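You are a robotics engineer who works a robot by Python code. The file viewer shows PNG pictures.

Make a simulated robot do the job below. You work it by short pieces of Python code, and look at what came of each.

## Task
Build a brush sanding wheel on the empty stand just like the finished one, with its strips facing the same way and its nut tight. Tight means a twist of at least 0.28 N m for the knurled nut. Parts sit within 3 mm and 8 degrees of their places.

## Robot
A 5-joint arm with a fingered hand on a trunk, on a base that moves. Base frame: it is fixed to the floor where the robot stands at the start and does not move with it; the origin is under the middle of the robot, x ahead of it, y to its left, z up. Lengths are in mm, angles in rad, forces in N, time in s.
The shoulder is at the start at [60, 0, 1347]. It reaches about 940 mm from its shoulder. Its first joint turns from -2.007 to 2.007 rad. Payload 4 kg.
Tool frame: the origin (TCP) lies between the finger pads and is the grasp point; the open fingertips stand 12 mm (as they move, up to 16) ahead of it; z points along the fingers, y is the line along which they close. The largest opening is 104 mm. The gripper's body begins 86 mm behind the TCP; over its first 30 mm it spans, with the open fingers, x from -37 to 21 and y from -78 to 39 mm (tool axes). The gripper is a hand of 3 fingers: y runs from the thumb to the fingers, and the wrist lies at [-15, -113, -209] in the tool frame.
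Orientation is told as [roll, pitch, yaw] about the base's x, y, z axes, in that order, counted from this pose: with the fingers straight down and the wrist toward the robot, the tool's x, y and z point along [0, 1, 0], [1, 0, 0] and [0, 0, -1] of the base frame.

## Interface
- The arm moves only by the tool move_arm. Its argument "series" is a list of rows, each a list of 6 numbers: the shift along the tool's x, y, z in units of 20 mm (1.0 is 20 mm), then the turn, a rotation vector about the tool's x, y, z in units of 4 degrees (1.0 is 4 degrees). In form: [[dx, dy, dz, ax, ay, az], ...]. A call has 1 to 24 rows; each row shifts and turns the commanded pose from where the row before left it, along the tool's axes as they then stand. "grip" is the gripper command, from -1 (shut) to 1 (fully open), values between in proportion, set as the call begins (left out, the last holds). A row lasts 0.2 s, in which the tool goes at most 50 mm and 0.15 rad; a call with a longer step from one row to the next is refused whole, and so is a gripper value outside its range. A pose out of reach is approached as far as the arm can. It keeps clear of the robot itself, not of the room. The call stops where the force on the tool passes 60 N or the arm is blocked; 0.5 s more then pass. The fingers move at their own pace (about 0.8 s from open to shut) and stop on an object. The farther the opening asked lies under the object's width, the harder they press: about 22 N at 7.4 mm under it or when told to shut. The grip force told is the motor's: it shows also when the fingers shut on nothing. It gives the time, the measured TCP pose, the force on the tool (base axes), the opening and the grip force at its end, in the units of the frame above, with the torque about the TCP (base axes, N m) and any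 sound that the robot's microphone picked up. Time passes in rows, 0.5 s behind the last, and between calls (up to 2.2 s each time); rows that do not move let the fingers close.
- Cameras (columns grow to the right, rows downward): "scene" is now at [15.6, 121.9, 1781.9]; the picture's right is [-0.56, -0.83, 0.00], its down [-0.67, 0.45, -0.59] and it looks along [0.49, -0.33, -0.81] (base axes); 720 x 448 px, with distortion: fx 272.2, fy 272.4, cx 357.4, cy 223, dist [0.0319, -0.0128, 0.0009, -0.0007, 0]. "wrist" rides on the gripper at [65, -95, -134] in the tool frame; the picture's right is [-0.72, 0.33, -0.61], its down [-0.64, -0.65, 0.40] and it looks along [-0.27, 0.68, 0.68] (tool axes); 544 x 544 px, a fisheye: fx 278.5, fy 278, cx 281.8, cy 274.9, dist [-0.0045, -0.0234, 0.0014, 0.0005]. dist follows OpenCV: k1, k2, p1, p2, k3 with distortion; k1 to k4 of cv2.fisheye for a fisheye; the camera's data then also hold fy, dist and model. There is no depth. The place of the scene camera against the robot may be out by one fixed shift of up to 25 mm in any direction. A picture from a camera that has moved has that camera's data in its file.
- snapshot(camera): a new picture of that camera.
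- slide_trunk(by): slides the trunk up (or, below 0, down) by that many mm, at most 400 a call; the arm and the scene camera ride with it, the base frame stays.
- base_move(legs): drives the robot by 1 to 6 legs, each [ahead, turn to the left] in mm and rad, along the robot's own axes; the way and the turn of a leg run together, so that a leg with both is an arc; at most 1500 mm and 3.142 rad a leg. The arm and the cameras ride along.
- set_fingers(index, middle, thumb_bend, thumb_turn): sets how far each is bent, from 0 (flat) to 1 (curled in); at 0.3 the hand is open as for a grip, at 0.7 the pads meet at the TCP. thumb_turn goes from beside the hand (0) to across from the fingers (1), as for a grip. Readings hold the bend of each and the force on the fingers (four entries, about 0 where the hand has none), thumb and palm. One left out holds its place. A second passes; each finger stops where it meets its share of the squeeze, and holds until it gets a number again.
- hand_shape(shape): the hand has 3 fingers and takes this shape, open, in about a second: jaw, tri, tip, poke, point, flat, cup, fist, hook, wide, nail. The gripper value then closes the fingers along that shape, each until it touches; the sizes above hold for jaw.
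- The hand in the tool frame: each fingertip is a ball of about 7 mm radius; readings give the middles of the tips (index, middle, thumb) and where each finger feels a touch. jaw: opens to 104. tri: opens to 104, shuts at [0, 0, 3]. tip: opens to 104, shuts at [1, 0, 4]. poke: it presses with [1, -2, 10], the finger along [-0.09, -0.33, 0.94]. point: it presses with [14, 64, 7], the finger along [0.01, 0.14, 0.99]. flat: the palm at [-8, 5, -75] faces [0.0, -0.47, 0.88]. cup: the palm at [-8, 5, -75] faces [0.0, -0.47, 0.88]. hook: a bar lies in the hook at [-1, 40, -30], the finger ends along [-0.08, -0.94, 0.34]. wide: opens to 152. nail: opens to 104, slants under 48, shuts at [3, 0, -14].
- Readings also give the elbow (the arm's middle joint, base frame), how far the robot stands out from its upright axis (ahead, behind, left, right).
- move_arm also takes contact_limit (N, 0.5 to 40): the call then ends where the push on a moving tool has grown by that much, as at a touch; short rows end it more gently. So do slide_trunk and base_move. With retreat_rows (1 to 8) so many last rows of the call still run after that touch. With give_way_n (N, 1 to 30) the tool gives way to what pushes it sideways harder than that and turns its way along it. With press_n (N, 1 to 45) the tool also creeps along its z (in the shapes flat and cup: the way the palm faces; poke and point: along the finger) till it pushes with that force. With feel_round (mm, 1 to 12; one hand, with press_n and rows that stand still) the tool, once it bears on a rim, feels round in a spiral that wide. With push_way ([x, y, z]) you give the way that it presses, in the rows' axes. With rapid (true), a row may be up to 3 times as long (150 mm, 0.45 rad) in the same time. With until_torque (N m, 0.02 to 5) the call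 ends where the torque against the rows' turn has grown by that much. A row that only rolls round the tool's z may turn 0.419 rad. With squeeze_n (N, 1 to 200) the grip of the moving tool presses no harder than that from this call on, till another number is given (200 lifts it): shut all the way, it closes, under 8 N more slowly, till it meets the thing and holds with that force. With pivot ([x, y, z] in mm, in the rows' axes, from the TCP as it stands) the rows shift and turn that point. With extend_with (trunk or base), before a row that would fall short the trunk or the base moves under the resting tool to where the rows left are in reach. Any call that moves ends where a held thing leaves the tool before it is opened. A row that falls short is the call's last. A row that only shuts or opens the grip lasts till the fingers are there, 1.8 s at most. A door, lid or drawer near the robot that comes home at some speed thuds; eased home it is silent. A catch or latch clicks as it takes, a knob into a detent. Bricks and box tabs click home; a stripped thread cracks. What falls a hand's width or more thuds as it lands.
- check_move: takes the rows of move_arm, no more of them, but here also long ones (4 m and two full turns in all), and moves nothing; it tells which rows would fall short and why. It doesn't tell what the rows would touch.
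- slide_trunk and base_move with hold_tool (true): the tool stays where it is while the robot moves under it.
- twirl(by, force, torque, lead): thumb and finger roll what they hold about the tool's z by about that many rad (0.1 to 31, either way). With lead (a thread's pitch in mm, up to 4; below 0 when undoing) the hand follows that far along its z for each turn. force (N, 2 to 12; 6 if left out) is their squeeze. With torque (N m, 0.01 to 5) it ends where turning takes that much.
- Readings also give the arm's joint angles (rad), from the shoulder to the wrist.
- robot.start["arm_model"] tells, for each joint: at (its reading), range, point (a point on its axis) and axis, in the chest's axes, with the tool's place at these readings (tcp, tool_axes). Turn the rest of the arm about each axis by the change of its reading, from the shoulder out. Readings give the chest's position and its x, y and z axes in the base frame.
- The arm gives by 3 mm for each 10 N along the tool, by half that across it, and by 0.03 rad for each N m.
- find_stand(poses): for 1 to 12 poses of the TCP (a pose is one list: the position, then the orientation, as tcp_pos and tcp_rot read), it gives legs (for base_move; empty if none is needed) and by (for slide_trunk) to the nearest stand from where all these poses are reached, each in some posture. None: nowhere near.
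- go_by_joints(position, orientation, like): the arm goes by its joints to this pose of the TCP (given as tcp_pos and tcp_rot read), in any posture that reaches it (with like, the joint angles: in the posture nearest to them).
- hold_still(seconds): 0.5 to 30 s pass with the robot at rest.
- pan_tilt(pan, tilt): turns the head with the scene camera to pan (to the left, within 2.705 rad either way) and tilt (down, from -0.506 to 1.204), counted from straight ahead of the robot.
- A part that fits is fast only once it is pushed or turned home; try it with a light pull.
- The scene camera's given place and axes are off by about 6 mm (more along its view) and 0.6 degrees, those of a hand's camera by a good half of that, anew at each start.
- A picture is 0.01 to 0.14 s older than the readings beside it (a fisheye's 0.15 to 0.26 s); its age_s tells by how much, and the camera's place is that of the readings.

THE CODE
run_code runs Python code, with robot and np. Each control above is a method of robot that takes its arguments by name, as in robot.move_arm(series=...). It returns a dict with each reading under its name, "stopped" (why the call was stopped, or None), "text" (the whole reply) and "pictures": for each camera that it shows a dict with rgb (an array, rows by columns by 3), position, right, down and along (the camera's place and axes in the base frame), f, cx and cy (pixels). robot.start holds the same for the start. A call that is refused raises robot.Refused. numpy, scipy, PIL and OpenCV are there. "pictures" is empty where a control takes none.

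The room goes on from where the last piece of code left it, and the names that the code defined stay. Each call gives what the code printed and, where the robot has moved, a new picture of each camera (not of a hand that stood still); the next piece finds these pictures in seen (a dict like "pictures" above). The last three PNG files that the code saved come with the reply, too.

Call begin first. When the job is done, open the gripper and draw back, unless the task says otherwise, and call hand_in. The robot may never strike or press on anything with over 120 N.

Request:
begin()

```text
The code runs in /workdir/runs/start0.
time_s: 0.0
tcp_pos: [400.0, -197.5, 1022.3]
tcp_rot: [0.043, -0.498, -0.606]
contact_force: [0.3, 0.1, 0.0]
moment: [0.02, 0.01, 0.01]
gripper_width: 103.6
gripper_force: 0.1
shape: jaw
bend: [0.3, 0.3, 0.3, 0.97]
finger forces: [0.0, 0.1, 0.0, 0.0, 0.0, 0.1]
fingertips: [[6.4, 56.9, 2.6], [-11.0, 58.5, 3.4], [-0.1, -59.6, 1.4]]
joint angles: [0.569, 1.037, 0.0, 2.545, 0.0, -1.585, 0.042]
elbow: [323.7, -167.8, 1481.9]
trunk travel left (down, up): [-860.0, 130.0]
robot x, y, heading: [1.3, -2.1, -0.003]
stands out: [460.0, 286.0, 326.0, 326.0]
chest position: [0.2, -0.5, 1346.3]
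chest axes: [[1.0, 0.0, 0.0], [0.0, 1.0, 0.0], [0.0, 0.0, 1.0]]
head pan, tilt: [-0.593, 0.944]
at 0 s; pictures: scene, wrist
```

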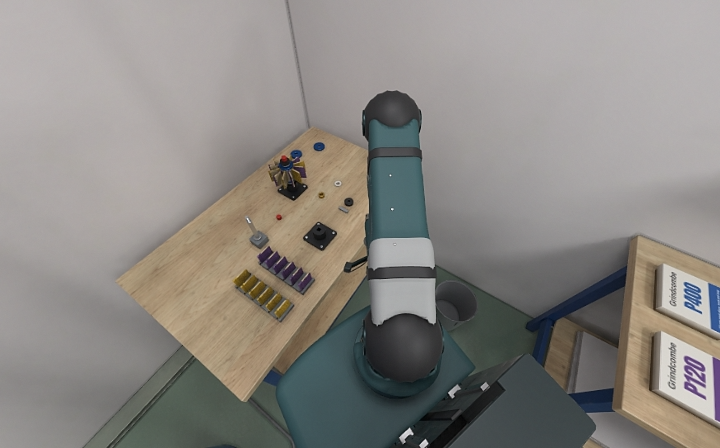

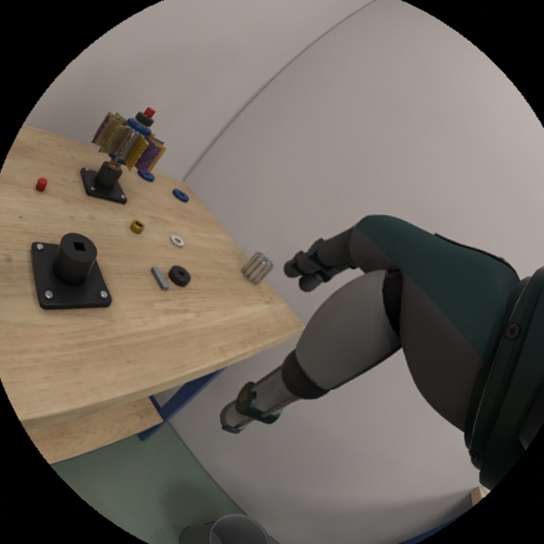

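```python
import json, os
from PIL import Image
s=robot.start
for k,v in s.items():
    if k not in('pictures','text'): print(k, v)
for k,p in s['pictures'].items():
    print(k,{a:b for a,b in p.items() if a!='rgb'})
im=Image.fromarray(s['pictures']['scene']['rgb']).crop((200,110,400,340)).resize((1000,1150),Image.LANCZOS); im.save('a.png')
im=Image.fromarray(s['pictures']['wrist']['rgb']).crop((0,80,300,330)).resize((1200,1000),Image.LANCZOS); im.save('b.png')
print(os.listdir('.'))
print([a for a in dir(robot) if not a.startswith('_')])
```

```text
stopped None
time_s 0.0
tcp_pos [400.0, -197.5, 1022.3]
tcp_rot [0.043, -0.498, -0.606]
contact_force [0.3, 0.1, 0.0]
moment [0.02, 0.01, 0.01]
gripper_width 103.6
gripper_force 0.1
shape jaw
bend [0.3, 0.3, 0.3, 0.97]
finger forces [0.0, 0.1, 0.0, 0.0, 0.0, 0.1]
fingertips [[6.4, 56.9, 2.6], [-11.0, 58.5, 3.4], [-0.1, -59.6, 1.4]]
joint angles [0.569, 1.037, 0.0, 2.545, 0.0, -1.585, 0.042]
elbow [323.7, -167.8, 1481.9]
trunk travel left (down, up) [-860.0, 130.0]
robot x, y, heading [1.3, -2.1, -0.003]
stands out [460.0, 286.0, 326.0, 326.0]
chest position [0.2, -0.5, 1346.3]
chest axes [[1.0, 0.0, 0.0], [0.0, 1.0, 0.0], [0.0, 0.0, 1.0]]
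head pan, tilt [-0.593, 0.944]
arm_model {'at': [0.56898, 1.03673, 0.0, 2.54521, 0.0, -1.58511, 0.04224], 'range': [[-1.95477, 1.95477], [-0.31416, 2.70526], [0.0, 0.0], [0.03491, 2.56563], [0.0, 0.0], [-2.00713, 2.00713], [-3.00197, 3.00197]], 'point': [[60.0, 0.0, -99.9], [60.0, 0.0, 0.1], [133.8, -47.2, 51.9], [322.1, -167.6, 140.7], [309.8, -159.8, 22.1], [223.2, -104.4, -196.1], [277.0, -138.8, -225.0]], 'axis': [[0.0, 0.0, -1.0], [0.5388, 0.8424, 0.0], [0.0, 0.0, 0.0], [0.5388, 0.8424, 0.0], [0.0, 0.0, 0.0], [0.5388, 0.8424, 0.0], [0.7672, -0.4906, -0.4132]], 'slides': [False, False, False, False, False, False, False], 'tcp': [400.7, -198.2, -324.9], 'tool_axes': [[0.553, 0.8323, 0.0385], [0.7212, -0.5013, 0.478], [0.4171, -0.2366, -0.8775]]}
scene {'position': array([  15.6,  121.9, 1781.9]), 'right': array([-0.5597, -0.8287,  0.    ]), 'down': array([-0.6711,  0.4532, -0.5867]), 'along': array([ 0.4862, -0.3284, -0.8098]), 'f': 272.2, 'cx': 357.4, 'cy': 223.0, 'fy': 272.4, 'dist': array([ 0.0319, -0.0128,  0.0009, -0.0007,  0.    ]), 'model': 'radial', 'age_s': 0.111}
wrist {'position': array([ 312.4,  -65.4, 1098.1]), 'right': array([-0.4188, -0.6163,  0.6669]), 'down': array([-0.6567, -0.3018, -0.6912]), 'along': array([ 0.6272, -0.7274, -0.2783]), 'f': 278.5, 'cx': 281.8, 'cy': 274.9, 'fy': 278.0, 'dist': array([-0.0045, -0.0234,  0.0014,  0.0005]), 'model': 'fisheye', 'age_s': 0.184}
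['now.json', '.link', '.new', 'a.png', '.mark', '.shown', 'printed.txt', 'pics', 'b.png']
['Refused', 'start']
at 0 s; pictures: a.png, b.png
```

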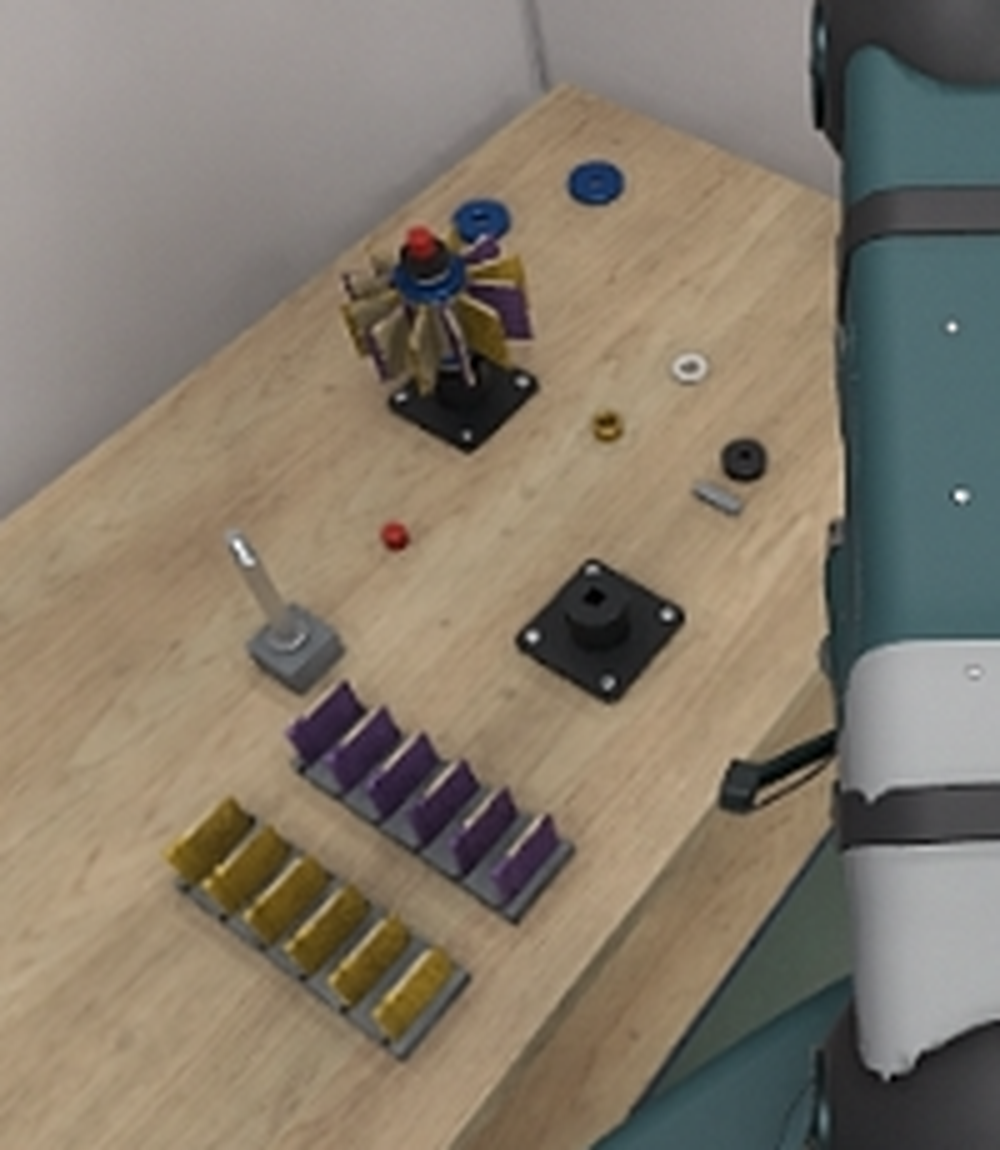

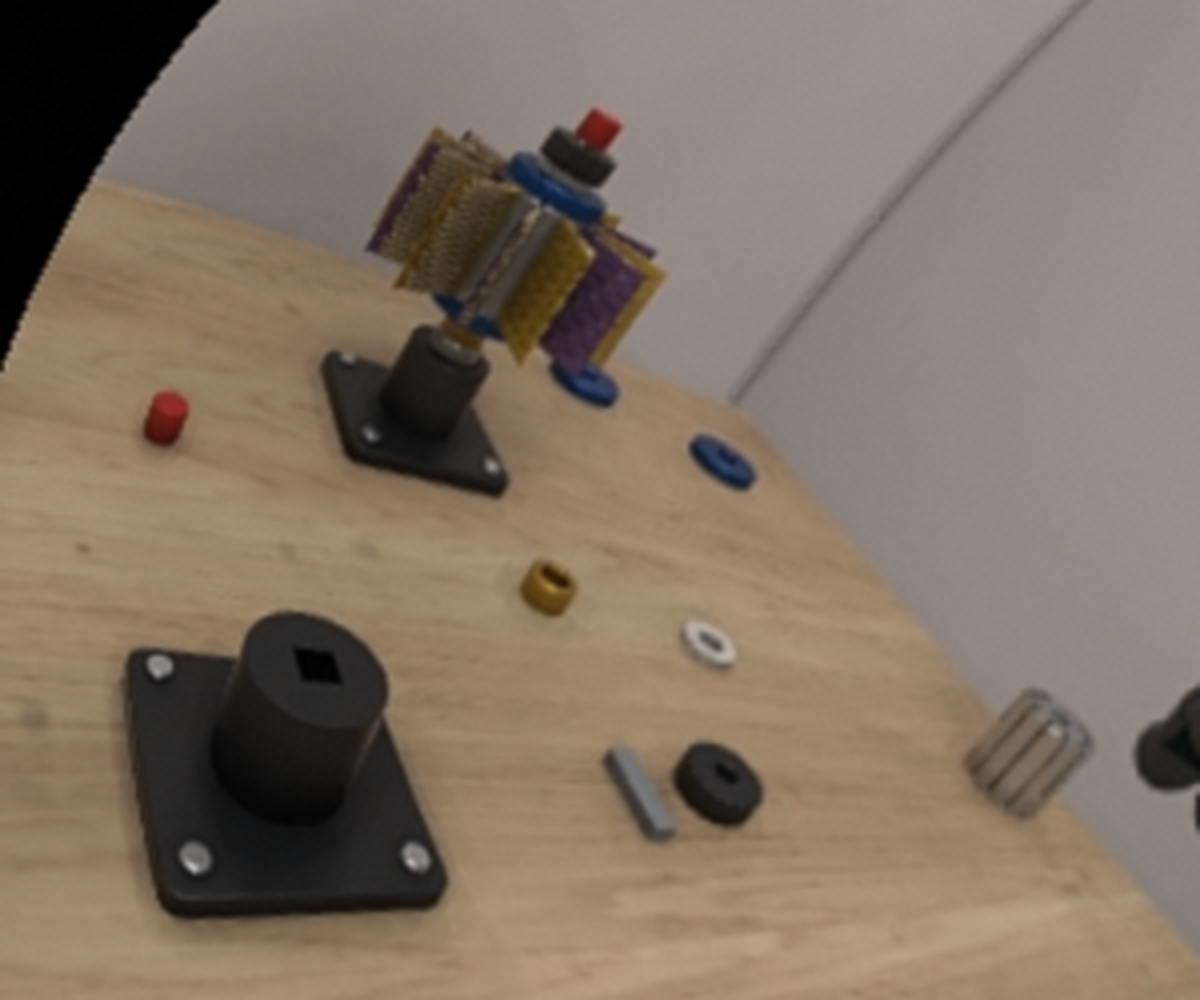

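```python
lib = r'''
import numpy as np, cv2, pickle
from PIL import Image, ImageDraw
from scipy.spatial.transform import Rotation as Rot
np.set_printoptions(precision=3, suppress=True, linewidth=160)
R0=np.array([[0,1,0],[1,0,0],[0,0,-1.]]).T
def rpy2R(r): return Rot.from_euler('xyz',r).as_matrix()@R0
def R2rpy(R): return Rot.from_matrix(R@R0.T).as_euler('xyz')
def camR(c):
    M=np.array([c['right'],c['down'],c['along']],float).T
    U,S,Vt=np.linalg.svd(M); return U@Vt
def camK(c): return np.array([[c['f'],0,c['cx']],[0,c['fy'],c['cy']],[0,0,1.]])
def proj(c,P):
    P=np.atleast_2d(np.array(P,float)); X=(P-c['position'])@camR(c)
    if c['model']=='fisheye':
        r=np.hypot(X[:,0],X[:,1]); th=np.arctan2(r,X[:,2]); k=c['dist']
        td=th*(1+k[0]*th**2+k[1]*th**4+k[2]*th**6+k[3]*th**8)
        s=td/np.maximum(r,1e-9)
        return np.c_[c['f']*X[:,0]*s+c['cx'],c['fy']*X[:,1]*s+c['cy']]
    x=X[:,0]/X[:,2]; y=X[:,1]/X[:,2]; k1,k2,p1,p2,k3=c['dist']; r2=x*x+y*y
    g=1+k1*r2+k2*r2**2+k3*r2**3
    xd=x*g+2*p1*x*y+p2*(r2+2*x*x); yd=y*g+p1*(r2+2*y*y)+2*p2*x*y
    return np.c_[c['f']*xd+c['cx'],c['fy']*yd+c['cy']]
def ray(c,uv):
    uv=np.atleast_2d(np.array(uv,float))
    if c['model']=='fisheye':
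        x=(uv[:,0]-c['cx'])/c['f']; y=(uv[:,1]-c['cy'])/c['fy']; td=np.hypot(x,y); th=td.copy(); k=c['dist']
        for i in range(20):
            f=th*(1+k[0]*th**2+k[1]*th**4+k[2]*th**6+k[3]*th**8)-td
            df=1+3*k[0]*th**2+5*k[1]*th**4+7*k[2]*th**6+9*k[3]*th**8
            th-=f/df
        s=np.sin(th)/np.maximum(td,1e-9); d=np.c_[x*s,y*s,np.cos(th)]
    else:
        u=cv2.undistortPoints(uv.reshape(-1,1,2),camK(c),np.array(c['dist'])).reshape(-1,2)
        d=np.c_[u,np.ones(len(u))]; d/=np.linalg.norm(d,axis=1)[:,None]
    return d@camR(c).T
def onz(c,uv,z):
    d=ray(c,uv); t=(z-c['position'][2])/d[:,2]; return (c['position']+d*t[:,None]).squeeze()
def tri(obs):
    A=np.zeros((3,3)); b=np.zeros(3)
    for c,uv in obs:
        d=ray(c,uv)[0]; M=np.eye(3)-np.outer(d,d); A+=M; b+=M@c['position']
    P=np.linalg.solve(A,b)
    return P,[np.round(proj(c,P)[0]-uv,1) for c,uv in obs]
def vcam(c,target,half,n=800,up=(0,0,1)):
    """virtual pinhole from the camera's place looking at target; half= half-width in mm at the target"""
    t=np.array(target,float); a=t-c['position']; D=np.linalg.norm(a); a/=D
    r=np.cross(a,np.array(up,float)); r/=np.linalg.norm(r); d=np.cross(a,r)
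    f=(n/2)*D/half
    v=dict(position=np.array(c['position'],float),right=r,down=d,along=a,f=f,fy=f,cx=n/2,cy=n/2,dist=np.zeros(5),model='radial')
    U,V=np.meshgrid(np.arange(n),np.arange(n))
    P=v['position']+100*(a+((U.ravel()-n/2)/f)[:,None]*r+((V.ravel()-n/2)/f)[:,None]*d)
    uv=proj(c,P).astype(np.float32)
    v['rgb']=cv2.remap(c['rgb'],uv[:,0].reshape(n,n),uv[:,1].reshape(n,n),cv2.INTER_CUBIC)
    return v
def ortho(c,cen,z,half,n=800):
    """plane z seen from above: picture up = +x, right = -y"""
    U,V=np.meshgrid(np.arange(n),np.arange(n)); s=2*half/n
    P=np.c_[cen[0]-(V.ravel()-n/2)*s,cen[1]-(U.ravel()-n/2)*s,np.full(n*n,z)]
    uv=proj(c,P).astype(np.float32)
    return cv2.remap(c['rgb'],uv[:,0].reshape(n,n),uv[:,1].reshape(n,n),cv2.INTER_CUBIC)
def gam(a,g=0.7): return (255*(np.asarray(a)/255.)**g).astype(np.uint8)
def save(a,name): Image.fromarray(np.asarray(a)).save(name)
def grid(a,step=100):
    a=np.ascontiguousarray(a).copy(); h,w=a.shape[:2]
    for x in range(0,w,step):
        cv2.line(a,(x,0),(x,8),(0,255,255),1); cv2.putText(a,str(x),(x+2,20),0,0.4,(0,255,255),1)
    for y in range(0,h,step):
        cv2.line(a,(0,y),(8,y),(0,255,255),1); cv2.putText(a,str(y),(10,y+4),0,0.4,(0,255,255),1)
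    for x in range(step,w,step):
        for y in range(step,h,step): cv2.drawMarker(a,(x,y),(0,255,255),cv2.MARKER_CROSS,5,1)
    return a
'''
open('lib.py','w').write(lib); exec(lib)
print(rpy2R(s['tcp_rot']).T)
S=s['pictures']['scene']; W=s['pictures']['wrist']
sc=lambda x,y:(200+x/5-0.4,110+y/5-0.4); wc=lambda x,y:(x/4-0.375,80+y/4-0.375)
pts={'cap':(sc(396,536),wc(166,418)),'spacer':(sc(608,426),wc(549,587)),'washer':(sc(689,367),wc(709,643)),'nut':(sc(744,459),wc(718,784)),'bar':(sc(717,497),wc(640,792)),'fl1':(sc(596,183),wc(723,461)),'fl2':(sc(481,220),wc(585,382)),'hole':(sc(595,597),wc(318,665)),'modelcap':(sc(419,240),wc(599,128))}
for k,(a,b) in pts.items(): print(k,*tri([(S,a),(W,b)]))
```

```text
[[ 0.552  0.833  0.038]
 [ 0.722 -0.5    0.478]
 [ 0.417 -0.236 -0.878]]
cap [802.512   4.21  834.794] [array([-0.2,  0.3]), array([ 0.7, -0.1])]
spacer [ 815.79  -218.177  830.135] [array([ 0.6, -0.3]), array([-1.3, -0.5])]
washer [ 837.827 -323.241  828.54 ] [array([ 1.1, -0.2]), array([-2. , -1.3])]
nut [ 707.153 -303.332  830.844] [array([ 1.4, -0. ]), array([-2.6, -2.2])]
bar [ 689.271 -261.866  823.681] [array([ 1.3, -0.1]), array([-2.7, -1.9])]
fl1 [1125.318 -380.438  832.349] [array([ 0.6, -0.2]), array([-0.9, -0.5])]
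fl2 [1146.756 -251.683  827.303] [array([ 0.5, -0.2]), array([-0.8, -0.3])]
hole [ 627.635 -101.585  868.779] [array([ 0.2, -0.2]), array([-0.7, -0. ])]
modelcap [ 920.101 -121.417 1023.865] [array([ 0.5, -0.3]), array([-1.1, -0.4])]
at 0 s; pictures: none, as the robot has not moved
```

```python
o=ortho(S,(700,0),822,800,1000)
o=np.ascontiguousarray(o)
for x in range(0,1500,100):
    v=int(500-(x-700)/1.6); cv2.line(o,(0,v),(1000,v),(0,255,255),1) if x%500==0 else None; cv2.putText(o,str(x),(2,v),0,0.4,(255,255,0),1)
for y in range(-700,800,100):
    u=int(500-y/1.6); cv2.line(o,(u,0),(u,1000),(0,255,255),1) if y%500==0 else None; cv2.putText(o,str(y),(u,12),0,0.4,(255,255,0),1)
save(o,'a.png')
for p in [(117,281),(244,401),(312,127),(364,148),(366,272)]: print(onz(S,p,822))
print(onz(W,(307,325),822),onz(W,(258,275),822),onz(W,(185,180),822))
```

```text
[871.743 620.288 822.   ]
[245.439 366.457 822.   ]
[1310.834 -434.445  822.   ]
[ 988.216 -578.329  822.   ]
[ 380.594 -164.597  822.   ]
[ 689.294 -739.996  822.   ] [ 857.583 -620.334  822.   ] [1351.452 -450.091  822.   ]
at 0 s; pictures: a.png
```

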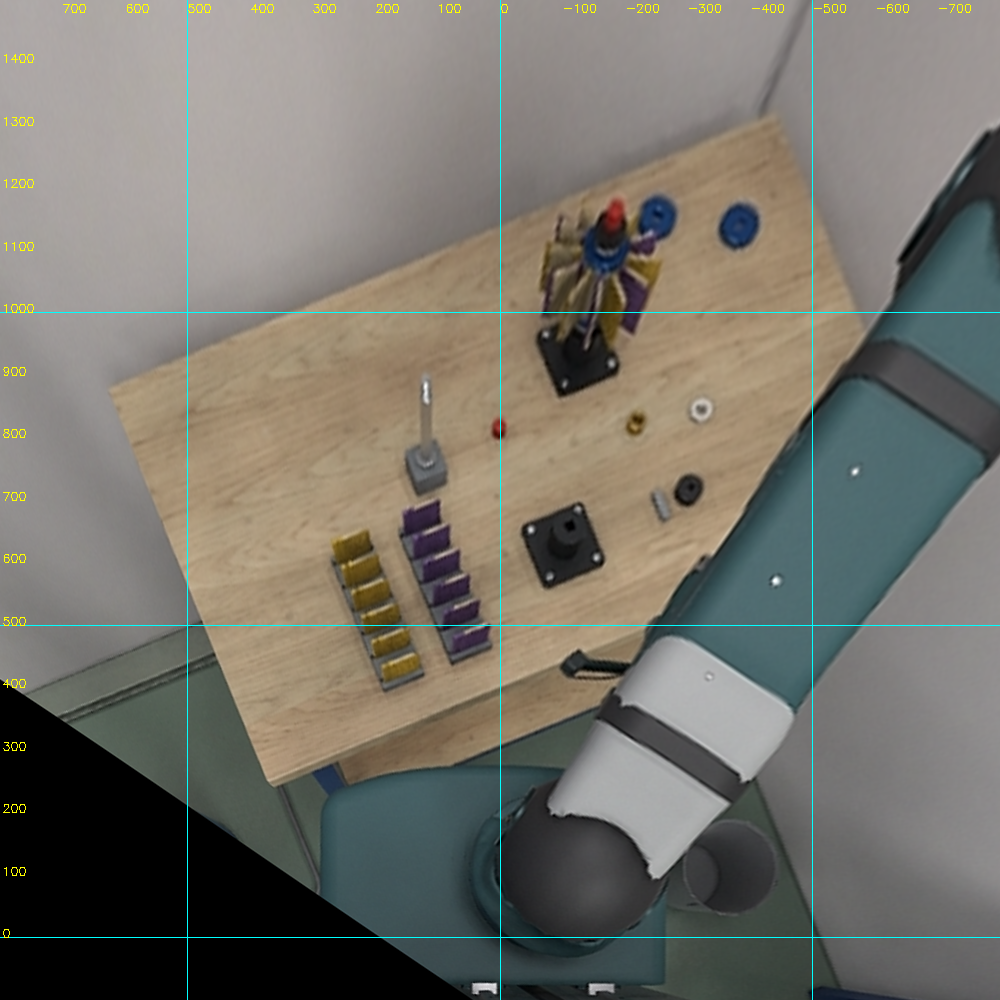

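```python
views=[]
for pan,tilt in [(0.5,1.0),(1.5,1.0),(2.6,1.0),(-2.6,1.0),(-1.6,1.0),(0.2,1.2)]:
    r=robot.pan_tilt(pan=pan,tilt=tilt)
    p=robot.snapshot(camera='scene')['pictures']['scene']; views.append(p)
print(r['text'])
save(np.vstack([np.hstack([views[0]['rgb'],views[1]['rgb']]),np.hstack([views[2]['rgb'],views[3]['rgb']]),np.hstack([views[4]['rgb'],views[5]['rgb']])]),'a.png')
```

```text
time_s: 13.5
tcp_pos: [399.9, -197.5, 1022.3]
tcp_rot: [0.043, -0.497, -0.608]
contact_force: [-0.3, 0.7, 1.1]
moment: [-0.01, -0.01, -0.02]
gripper_width: 103.6
gripper_force: 0.0
shape: jaw
bend: [0.3, 0.3, 0.3, 0.97]
finger forces: [0.0, 0.0, 0.0, 0.1, 0.1, 0.0]
fingertips: [[6.4, 56.9, 2.6], [-11.0, 58.5, 3.4], [-0.1, -59.6, 1.4]]
joint angles: [0.569, 1.037, 0.0, 2.545, 0.0, -1.585, 0.042]
elbow: [323.7, -167.8, 1481.9]
trunk travel left (down, up): [-860.0, 130.0]
robot x, y, heading: [1.3, -2.1, -0.003]
stands out: [460.0, 286.0, 326.0, 326.0]
chest position: [0.2, -0.5, 1346.3]
chest axes: [[1.0, 0.0, 0.0], [0.0, 1.0, 0.0], [0.0, 0.0, 1.0]]
head pan, tilt: [0.201, 1.201]
at 13 s; pictures: scene, wrist, a.png
```

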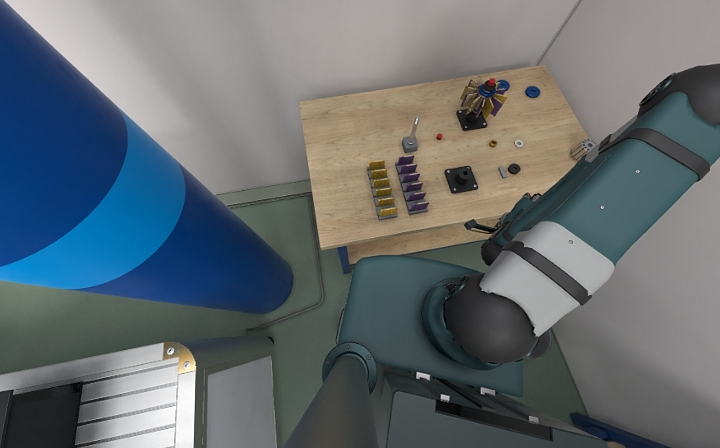

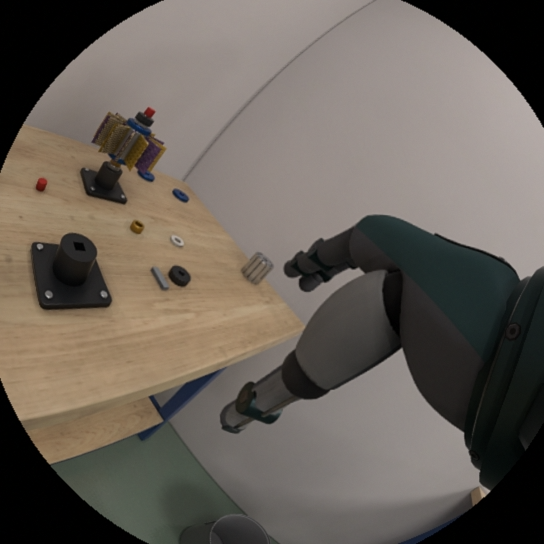

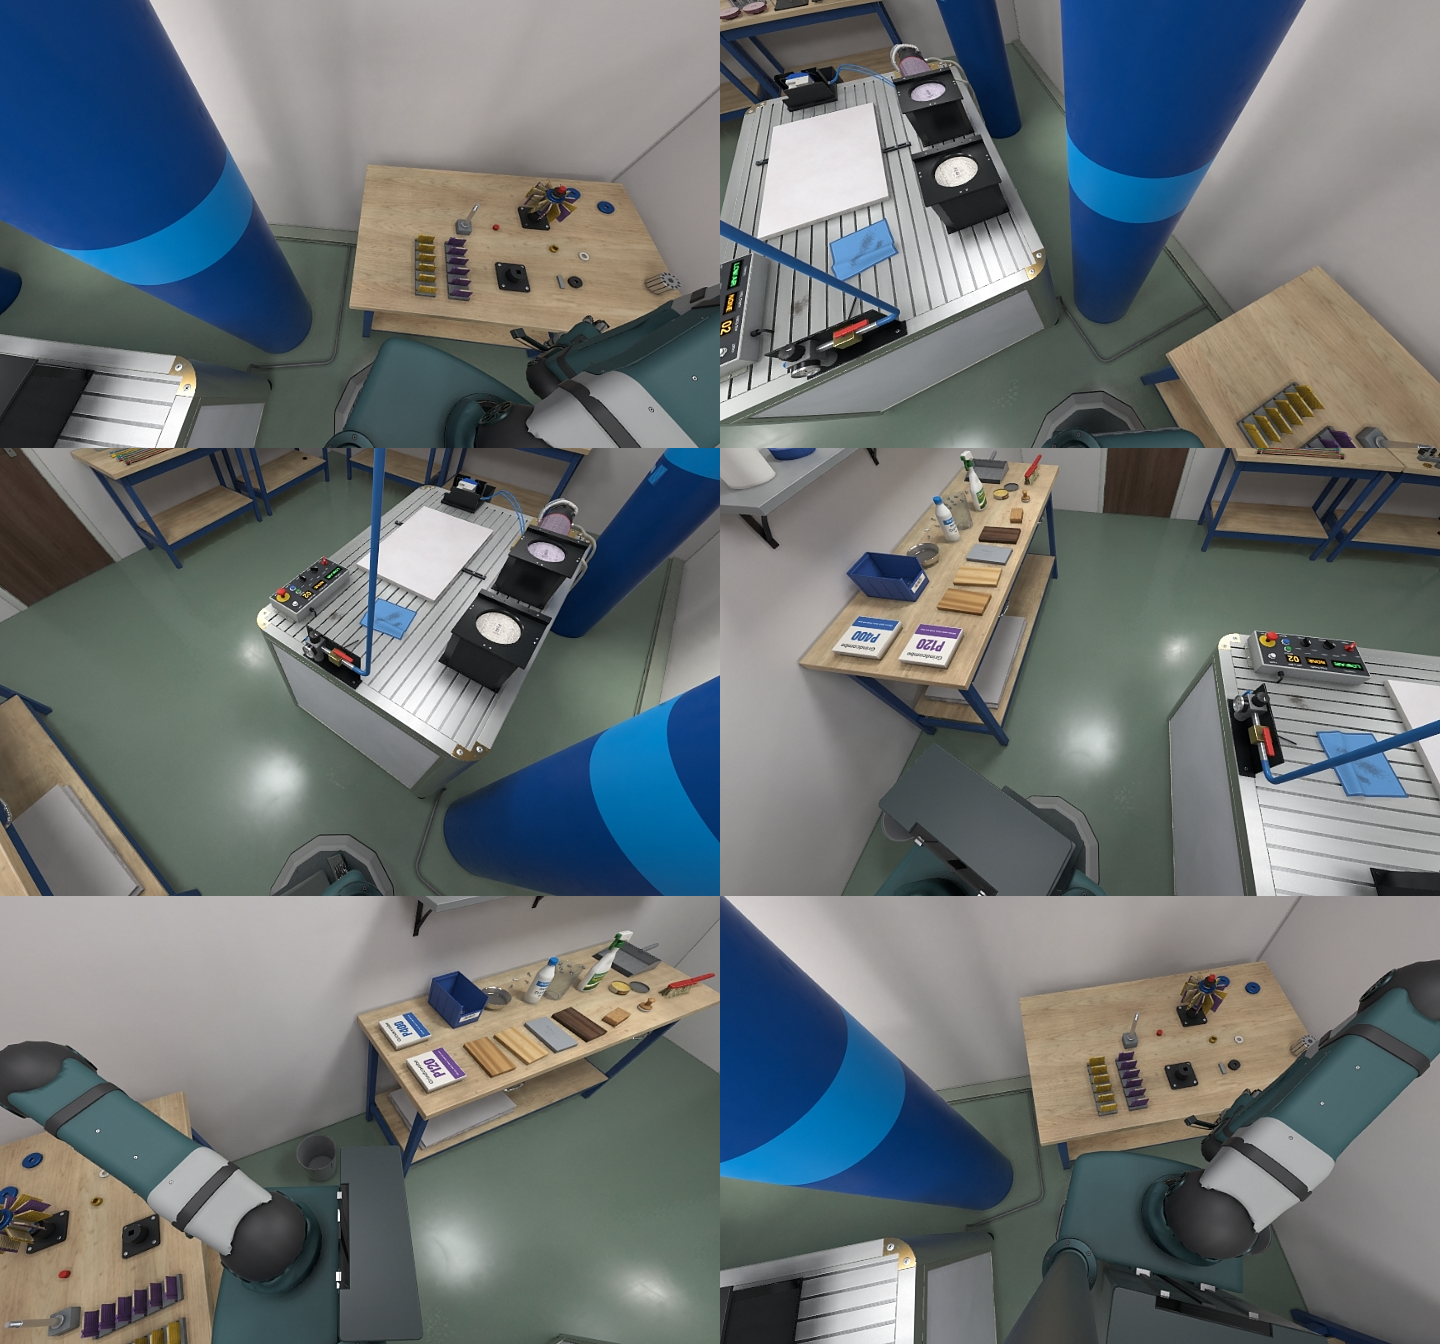

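```python
def floormap(c,z,cen=(0,0),half=1500,n=1000):
    U,V=np.meshgrid(np.arange(n),np.arange(n)); s_=2*half/n
    P=np.c_[cen[0]-(V.ravel()-n/2)*s_,cen[1]-(U.ravel()-n/2)*s_,np.full(n*n,z)]
    X=(P-c['position'])@camR(c); ok=(X[:,2]>0)&(np.abs(X[:,0]/X[:,2])<1.3)&(np.abs(X[:,1]/X[:,2])<0.82)
    sc_=np.where(ok,np.abs(X[:,0]/X[:,2]),99).reshape(n,n)
    return ortho(c,cen,z,half,n),sc_
ims,scs=zip(*[floormap(c,0) for c in views+[S]])
idx=np.argmin(np.array(scs),0); o=np.take_along_axis(np.array(ims),idx[None,:,:,None],0)[0]; o=np.ascontiguousarray(o)
px=lambda p:(int(500-p[1]/3),int(500-p[0]/3))
for t in range(-1500,1501,500):
    cv2.line(o,px((t,-1500)),px((t,1500)),(0,255,255),1); cv2.line(o,px((-1500,t)),px((1500,t)),(0,255,255),1)
cv2.circle(o,px((0,0)),int(326/3),(255,0,0),1)
T=[(872,620),(245,366),(689,-740),(1315,-480)]
for i in range(4): cv2.line(o,px(T[i]),px(T[(i+1)%4]),(255,255,0),1)
save(o,'a.png')
lib2=r'''
AM=robot.start['arm_model']
JI=[0,1,3,5,6]
def fk_chest(q):
    R=np.array(AM['tool_axes'],float).T; U,S_,Vt=np.linalg.svd(R); R=U@Vt; p=np.array(AM['tcp'],float)
    for i in JI[::-1]:
        a=np.array(AM['axis'][i],float); a/=np.linalg.norm(a); o=np.array(AM['point'][i],float)
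        Q=Rot.from_rotvec(a*(q[i]-AM['at'][i])).as_matrix(); p=o+Q@(p-o); R=Q@R
    return p,R
'''
exec(lib2); open('lib2.py','w').write(lib2)
q=np.array(AM['at']); q[0]=0;q[6]=0
print(fk_chest(q))
q=np.zeros(7); print(fk_chest(q))
```

```text
(array([ 453.531,   15.107, -325.51 ]), array([[ 0.   ,  0.878,  0.479],
       [ 1.   , -0.   ,  0.   ],
       [ 0.   ,  0.479, -0.878]]))
(array([ 95.229,  15.124, 929.567]), array([[ 0.   , -0.799,  0.602],
       [ 1.   ,  0.   ,  0.   ],
       [-0.   ,  0.602,  0.799]]))
at 13 s; pictures: a.png
```

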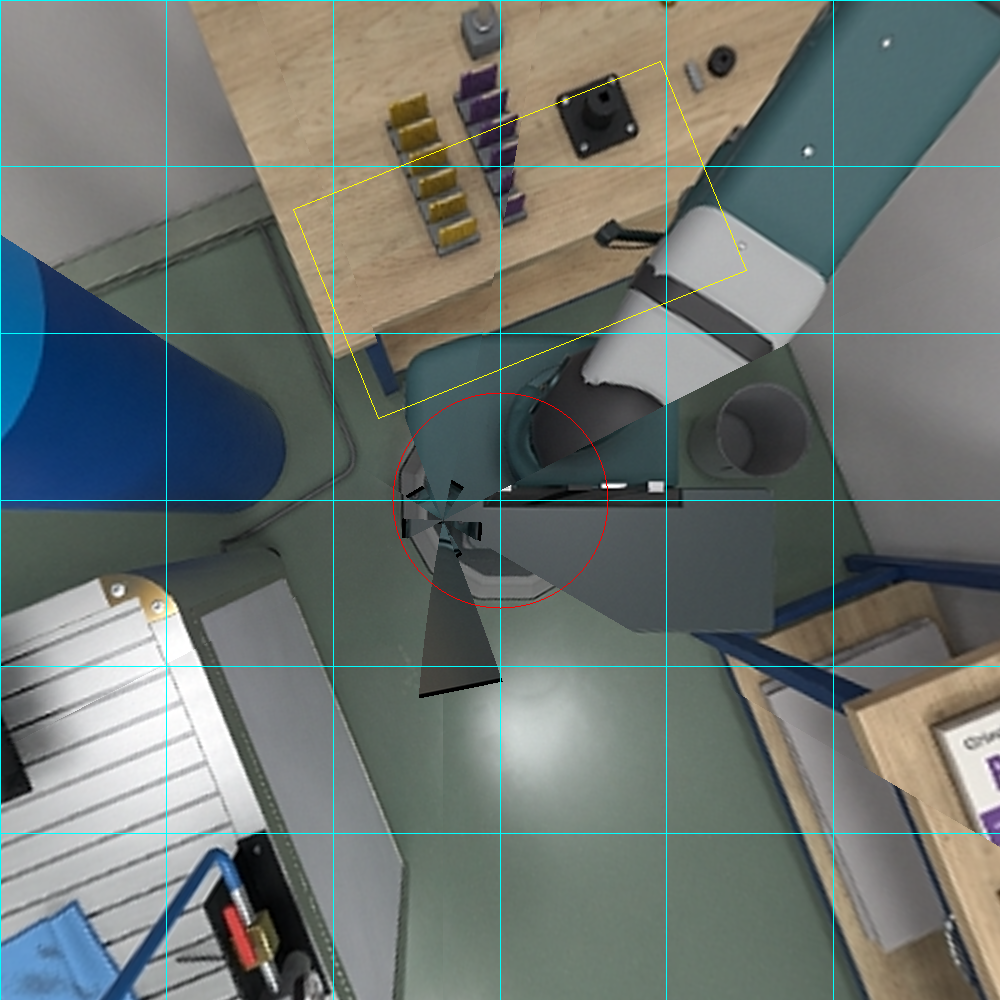

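```python
lib3=r'''
_p,_R=fk_chest(np.array(AM['at']))
WT=_R.T@(np.array(AM['point'][5])-_p); AX=_R.T@np.array(AM['axis'][6]); AX/=np.linalg.norm(AX)
AX[0]=0
L1=np.linalg.norm(np.array(AM['point'][3])-AM['point'][1]); L2=np.linalg.norm(np.array(AM['point'][5])-AM['point'][3])
Rz=lambda a:Rot.from_euler('z',a).as_matrix(); Ry=lambda a:Rot.from_euler('y',a).as_matrix(); Rx=lambda a:Rot.from_euler('x',a).as_matrix()
class G: pass
g=G(); g.r=robot.start; g.log=[]
def upd(r):
    if 'tcp_pos' in r: g.r=r
    return r
def cur(): return np.array(g.r['tcp_pos'],float), rpy2R(g.r['tcp_rot'])
def shoulder():
    x,y,h=g.r['robot x, y, heading']; c=np.array(g.r['chest position'],float); A=np.array(g.r['chest axes'],float)
    return c+60*A[0]
def orient(p,tilt=0,roll=0,sh=None):
    sh=shoulder() if sh is None else sh
    B=Ry(-tilt)@R0@Rot.from_rotvec(AX*roll).as_matrix(); w=B@WT
    d=np.array(p[:2],float)-sh[:2]; psi=np.arctan2(d[1],d[0])+np.arcsin(w[1]/np.linalg.norm(d))
    return Rz(psi)@B
def tiltroll():
    p,R=cur(); a=R@AX; e=np.arctan2(a[2],np.hypot(a[0],a[1])); e0=np.arctan2(-AX[2],AX[1])
    q=g.r['joint angles']; t=(np.pi/2-(q[1]+q[3]+q[5]))-e0
    return t,q[6]
def reach(p,tilt=0,roll=0,sh=None):
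    sh=shoulder() if sh is None else sh
    R=orient(p,tilt,roll,sh); w=np.array(p)+R@WT-sh
    return np.linalg.norm(w),np.hypot(w[0],w[1]),w[2],L1+L2
def rows_for(poses,start=None):
    p,R=cur() if start is None else start; out=[]
    for p2,R2 in poses:
        out.append(list(R.T@(p2-p)/20)+list(np.degrees(Rot.from_matrix(R.T@R2).as_rotvec())/4)); p,R=p2,R2
    return [[float(v) for v in r] for r in out]
def brief(r=None):
    r=g.r if r is None else r
    print('t',r['time_s'],'p',r['tcp_pos'],'rot',r['tcp_rot'],'F',r['contact_force'],'M',r['moment'],'w',r['gripper_width'],'gf',r['gripper_force'],'ff',r['finger forces'],'stop:',r['stopped'],*[f'{k}: {v}' for k,v in r.items() if k not in robot.start and k not in('text','pictures')])
def mv(rows,**k):
    r=upd(robot.move_arm(series=rows,**k)); return r
def path(p,tilt=0,roll=0,step=30,astep=0.1):
    p=np.array(p,float); p0,Rc=cur(); t0,r0=tiltroll()
    ang=np.linalg.norm(Rot.from_matrix(Rc.T@orient(p,tilt,roll)).as_rotvec())
    n=int(max(1,np.ceil(max(np.linalg.norm(p-p0)/step,max(ang,abs(roll-r0),abs(tilt-t0))/astep))))
    ps=[]
    for i in range(1,n+1):
        u=i/n; pp=p0+(p-p0)*u; ps.append((pp,orient(pp,t0+(tilt-t0)*u,r0+(roll-r0)*u)))
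    return ps
def goto(p,tilt=0,roll=0,step=30,astep=0.1,fix=0,v=True,**k):
    rows=rows_for(path(p,tilt,roll,step,astep))
    for i in range(0,len(rows),24):
        r=mv(rows[i:i+24],**k)
        if r['stopped']: break
    for i in range(fix):
        if r['stopped'] or np.linalg.norm(cur()[0]-p)<0.25: break
        r=mv(rows_for(path(p,tilt,roll,step,astep)),**k)
    if v or r['stopped']: brief(r)
    return r
def snap(cam='wrist'):
    p=robot.snapshot(camera=cam)['pictures'][cam]; p['tcp']=cur(); p['rd']={k:v for k,v in g.r.items() if k not in('pictures','text','arm_model')}; g.log.append(p); return p
'''
exec(lib3); open('lib3.py','w').write(lib3)
upd(r)
print(WT,AX,L1,L2,tiltroll(),shoulder())
print(R2rpy(orient(cur()[0],*tiltroll())),g.r['tcp_rot'])
rows=rows_for(path((520,-200,1100),0.2,0))
print(robot.check_move(series=rows)['text'])
r=goto((520,-200,1100),0.2,0)
print(r['text'])
```

```text
[ -15.134 -113.476 -209.256] [0.    0.602 0.799] 341.4008347968704 356.6646744492647 (np.float64(0.4988862778409321), 0.042) [  60.2   -0.5 1346.3]
[ 0.044 -0.498 -0.606] [0.043, -0.497, -0.608]
every row is in reach
fingertips at the last pose, as now bent (base frame): [[575.0, -220.0, 1108.0], [569.0, -236.0, 1107.0], [469.0, -176.0, 1086.0]]
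t 15.0 p [520.1, -202.0, 1100.1] rot [-0.001, -0.208, -0.441] F [-0.4, 0.0, -0.5] M [0.03, 0.0, 0.02] w 103.8 gf 0.0 ff [0.0, 0.0, 0.1, 0.0, 0.1, 0.0] stop: None joints allow a turn about the tool's z of: [0.0, 0.0]
time_s: 15.0
tcp_pos: [520.1, -202.0, 1100.1]
tcp_rot: [-0.001, -0.208, -0.441]
contact_force: [-0.4, 0.0, -0.5]
moment: [0.03, 0.0, 0.02]
gripper_width: 103.8
gripper_force: 0.0
shape: jaw
bend: [0.3, 0.3, 0.3, 0.97]
finger forces: [0.0, 0.0, 0.1, 0.0, 0.1, 0.0]
fingertips: [[6.4, 56.9, 2.6], [-11.0, 58.5, 3.4], [-0.1, -59.6, 1.4]]
joint angles: [0.443, 0.569, 0.0, 2.292, 0.0, -0.571, -0.003]
elbow: [254.6, -93.4, 1611.9]
joints allow a turn about the tool's z of: [0.0, 0.0]
trunk travel left (down, up): [-860.0, 130.0]
robot x, y, heading: [1.3, -2.1, -0.003]
stands out: [587.0, 286.0, 326.0, 326.0]
chest position: [0.2, -0.6, 1346.3]
chest axes: [[1.0, 0.0, 0.0], [0.0, 1.0, 0.0001], [0.0, -0.0001, 1.0]]
head pan, tilt: [0.201, 1.201]
at 15 s; pictures: scene, wrist
```

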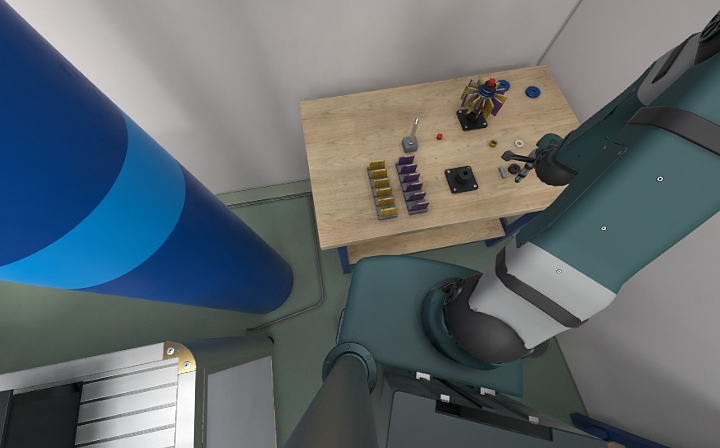

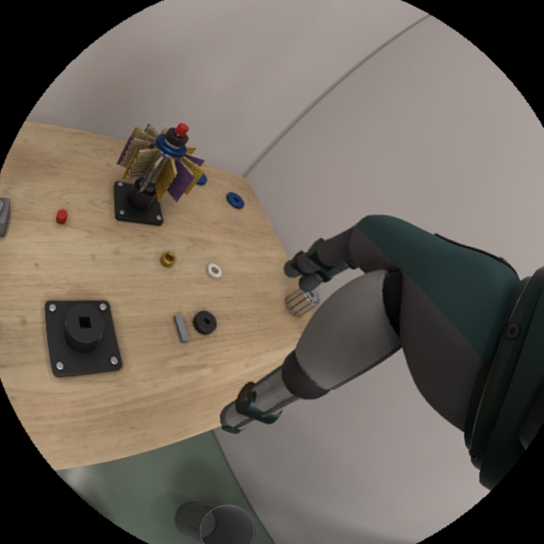

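```python
r=upd(robot.slide_trunk(by=-100)); brief()
r=robot.pan_tilt(pan=0.0,tilt=0.85)
for p,t in [((760,-260,1000),0.3),((800,-260,1000),0.3)]: print(reach(p,t))
goto((700,-260,1050),0.2)
goto((800,-260,1000),0.3)
c=snap(); print(c['position'])
v=vcam(c,(920,-121,930),120,1000); save(gam(v['rgb']),'a.png')
```

```text
t 16.7 p [520.7, -201.4, 1001.3] rot [-0.001, -0.208, -0.441] F [0.4, 0.4, -0.5] M [0.0, 0.0, -0.02] w 103.8 gf 0.1 ff [0.0, 0.0, 0.0, 0.0, 0.1, 0.0] stop: None
(np.float64(580.7015074421759), np.float64(575.2727481748776), np.float64(-79.21809107103854), np.float64(698.0655092461351))
(np.float64(618.0036641100809), np.float64(612.9053947393076), np.float64(-79.21809107103854), np.float64(698.0655092461351))
t 19.8 p [698.8, -260.0, 1048.8] rot [0.001, -0.19, -0.408] F [0.4, 0.3, -0.4] M [-0.01, -0.01, -0.02] w 103.8 gf 0.0 ff [0.1, 0.1, 0.1, 0.1, 0.1, 0.1] stop: None joints allow a turn about the tool's z of: [0.0, 0.0]
t 21.0 p [801.6, -261.2, 1000.6] rot [-0.001, -0.299, -0.355] F [0.1, 0.4, 0.3] M [0.01, 0.03, 0.03] w 103.8 gf 0.1 ff [0.0, 0.0, 0.1, 0.0, 0.0, 0.1] stop: None joints allow a turn about the tool's z of: [0.0, 0.0]
[ 701.7 -154.5 1101.9]
at 21 s; pictures: scene, wrist, a.png
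```

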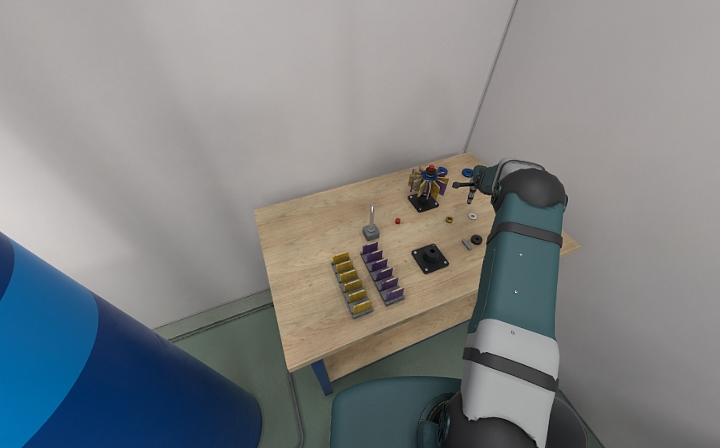

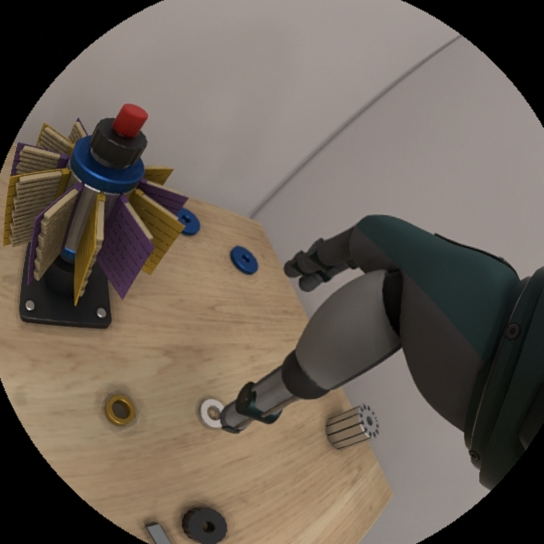

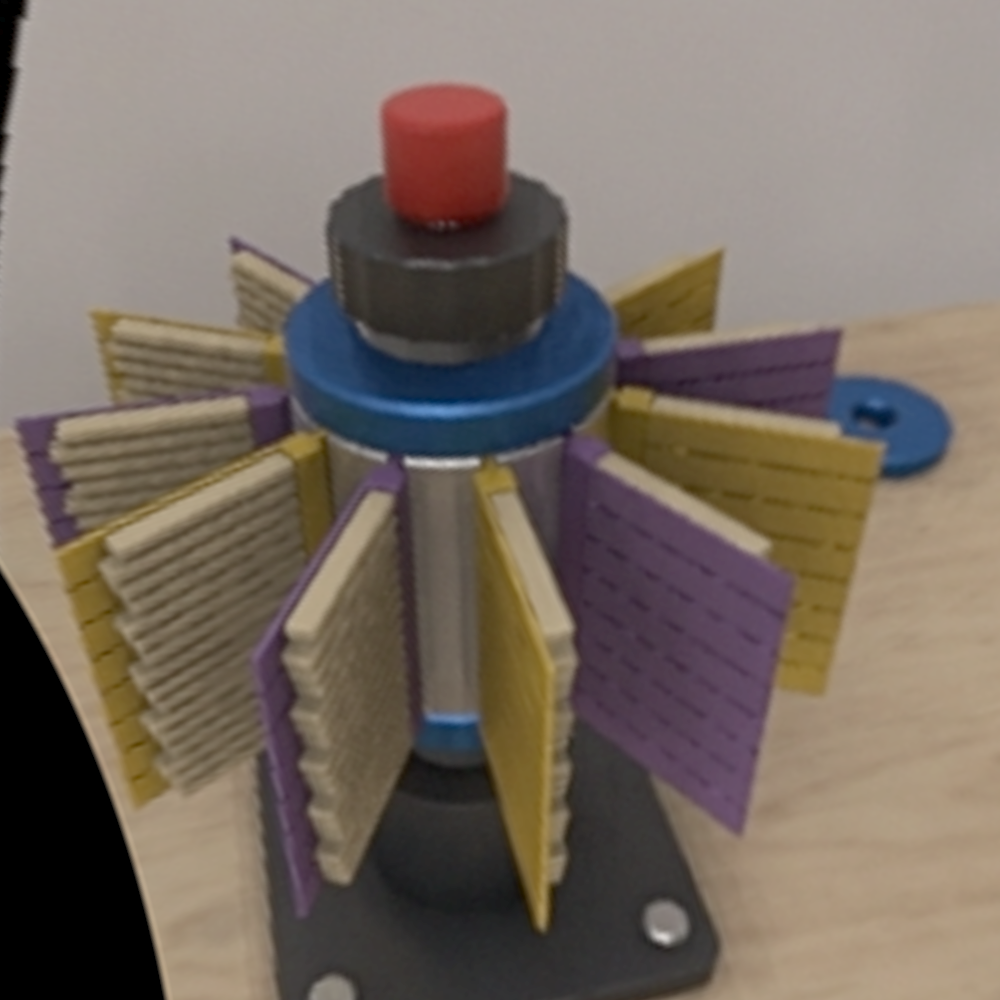

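```python
goto((790,-270,930),0.75)
c=snap(); print(c['position'])
v=vcam(c,(920,-121,930),120,1000); save(gam(v['rgb']),'a.png')
goto((830,-270,900),0.95)
c=snap(); print(c['position'],g.r['elbow'])
v=vcam(c,(920,-121,930),120,1000); save(gam(v['rgb']),'b.png')
```

```text
t 22.4 p [789.9, -270.0, 929.1] rot [0.002, -0.752, -0.374] F [-0.3, 0.1, -0.9] M [0.01, -0.04, -0.02] w 103.8 gf 0.1 ff [0.0, 0.0, 0.0, 0.0, 0.0, 0.0] stop: None joints allow a turn about the tool's z of: [0.0, 0.0]
[ 664.2 -151.2  964. ]
t 23.4 p [828.8, -269.4, 906.1] rot [-0.003, -0.948, -0.353] F [-5.4, 1.2, 13.7] M [0.21, 0.66, 0.06] w 99.7 gf 0.1 ff [0.0, 0.0, 0.1, 0.0, 13.4, 0.0] stop: None touch: [None, None, [1.9, -63.1, 8.6]] joints allow a turn about the tool's z of: [0.0, 0.0]
[ 696.2 -152.6  909.1] [377.1, -117.7, 1197.2]
at 23 s; pictures: scene, wrist, a.png, b.png
```

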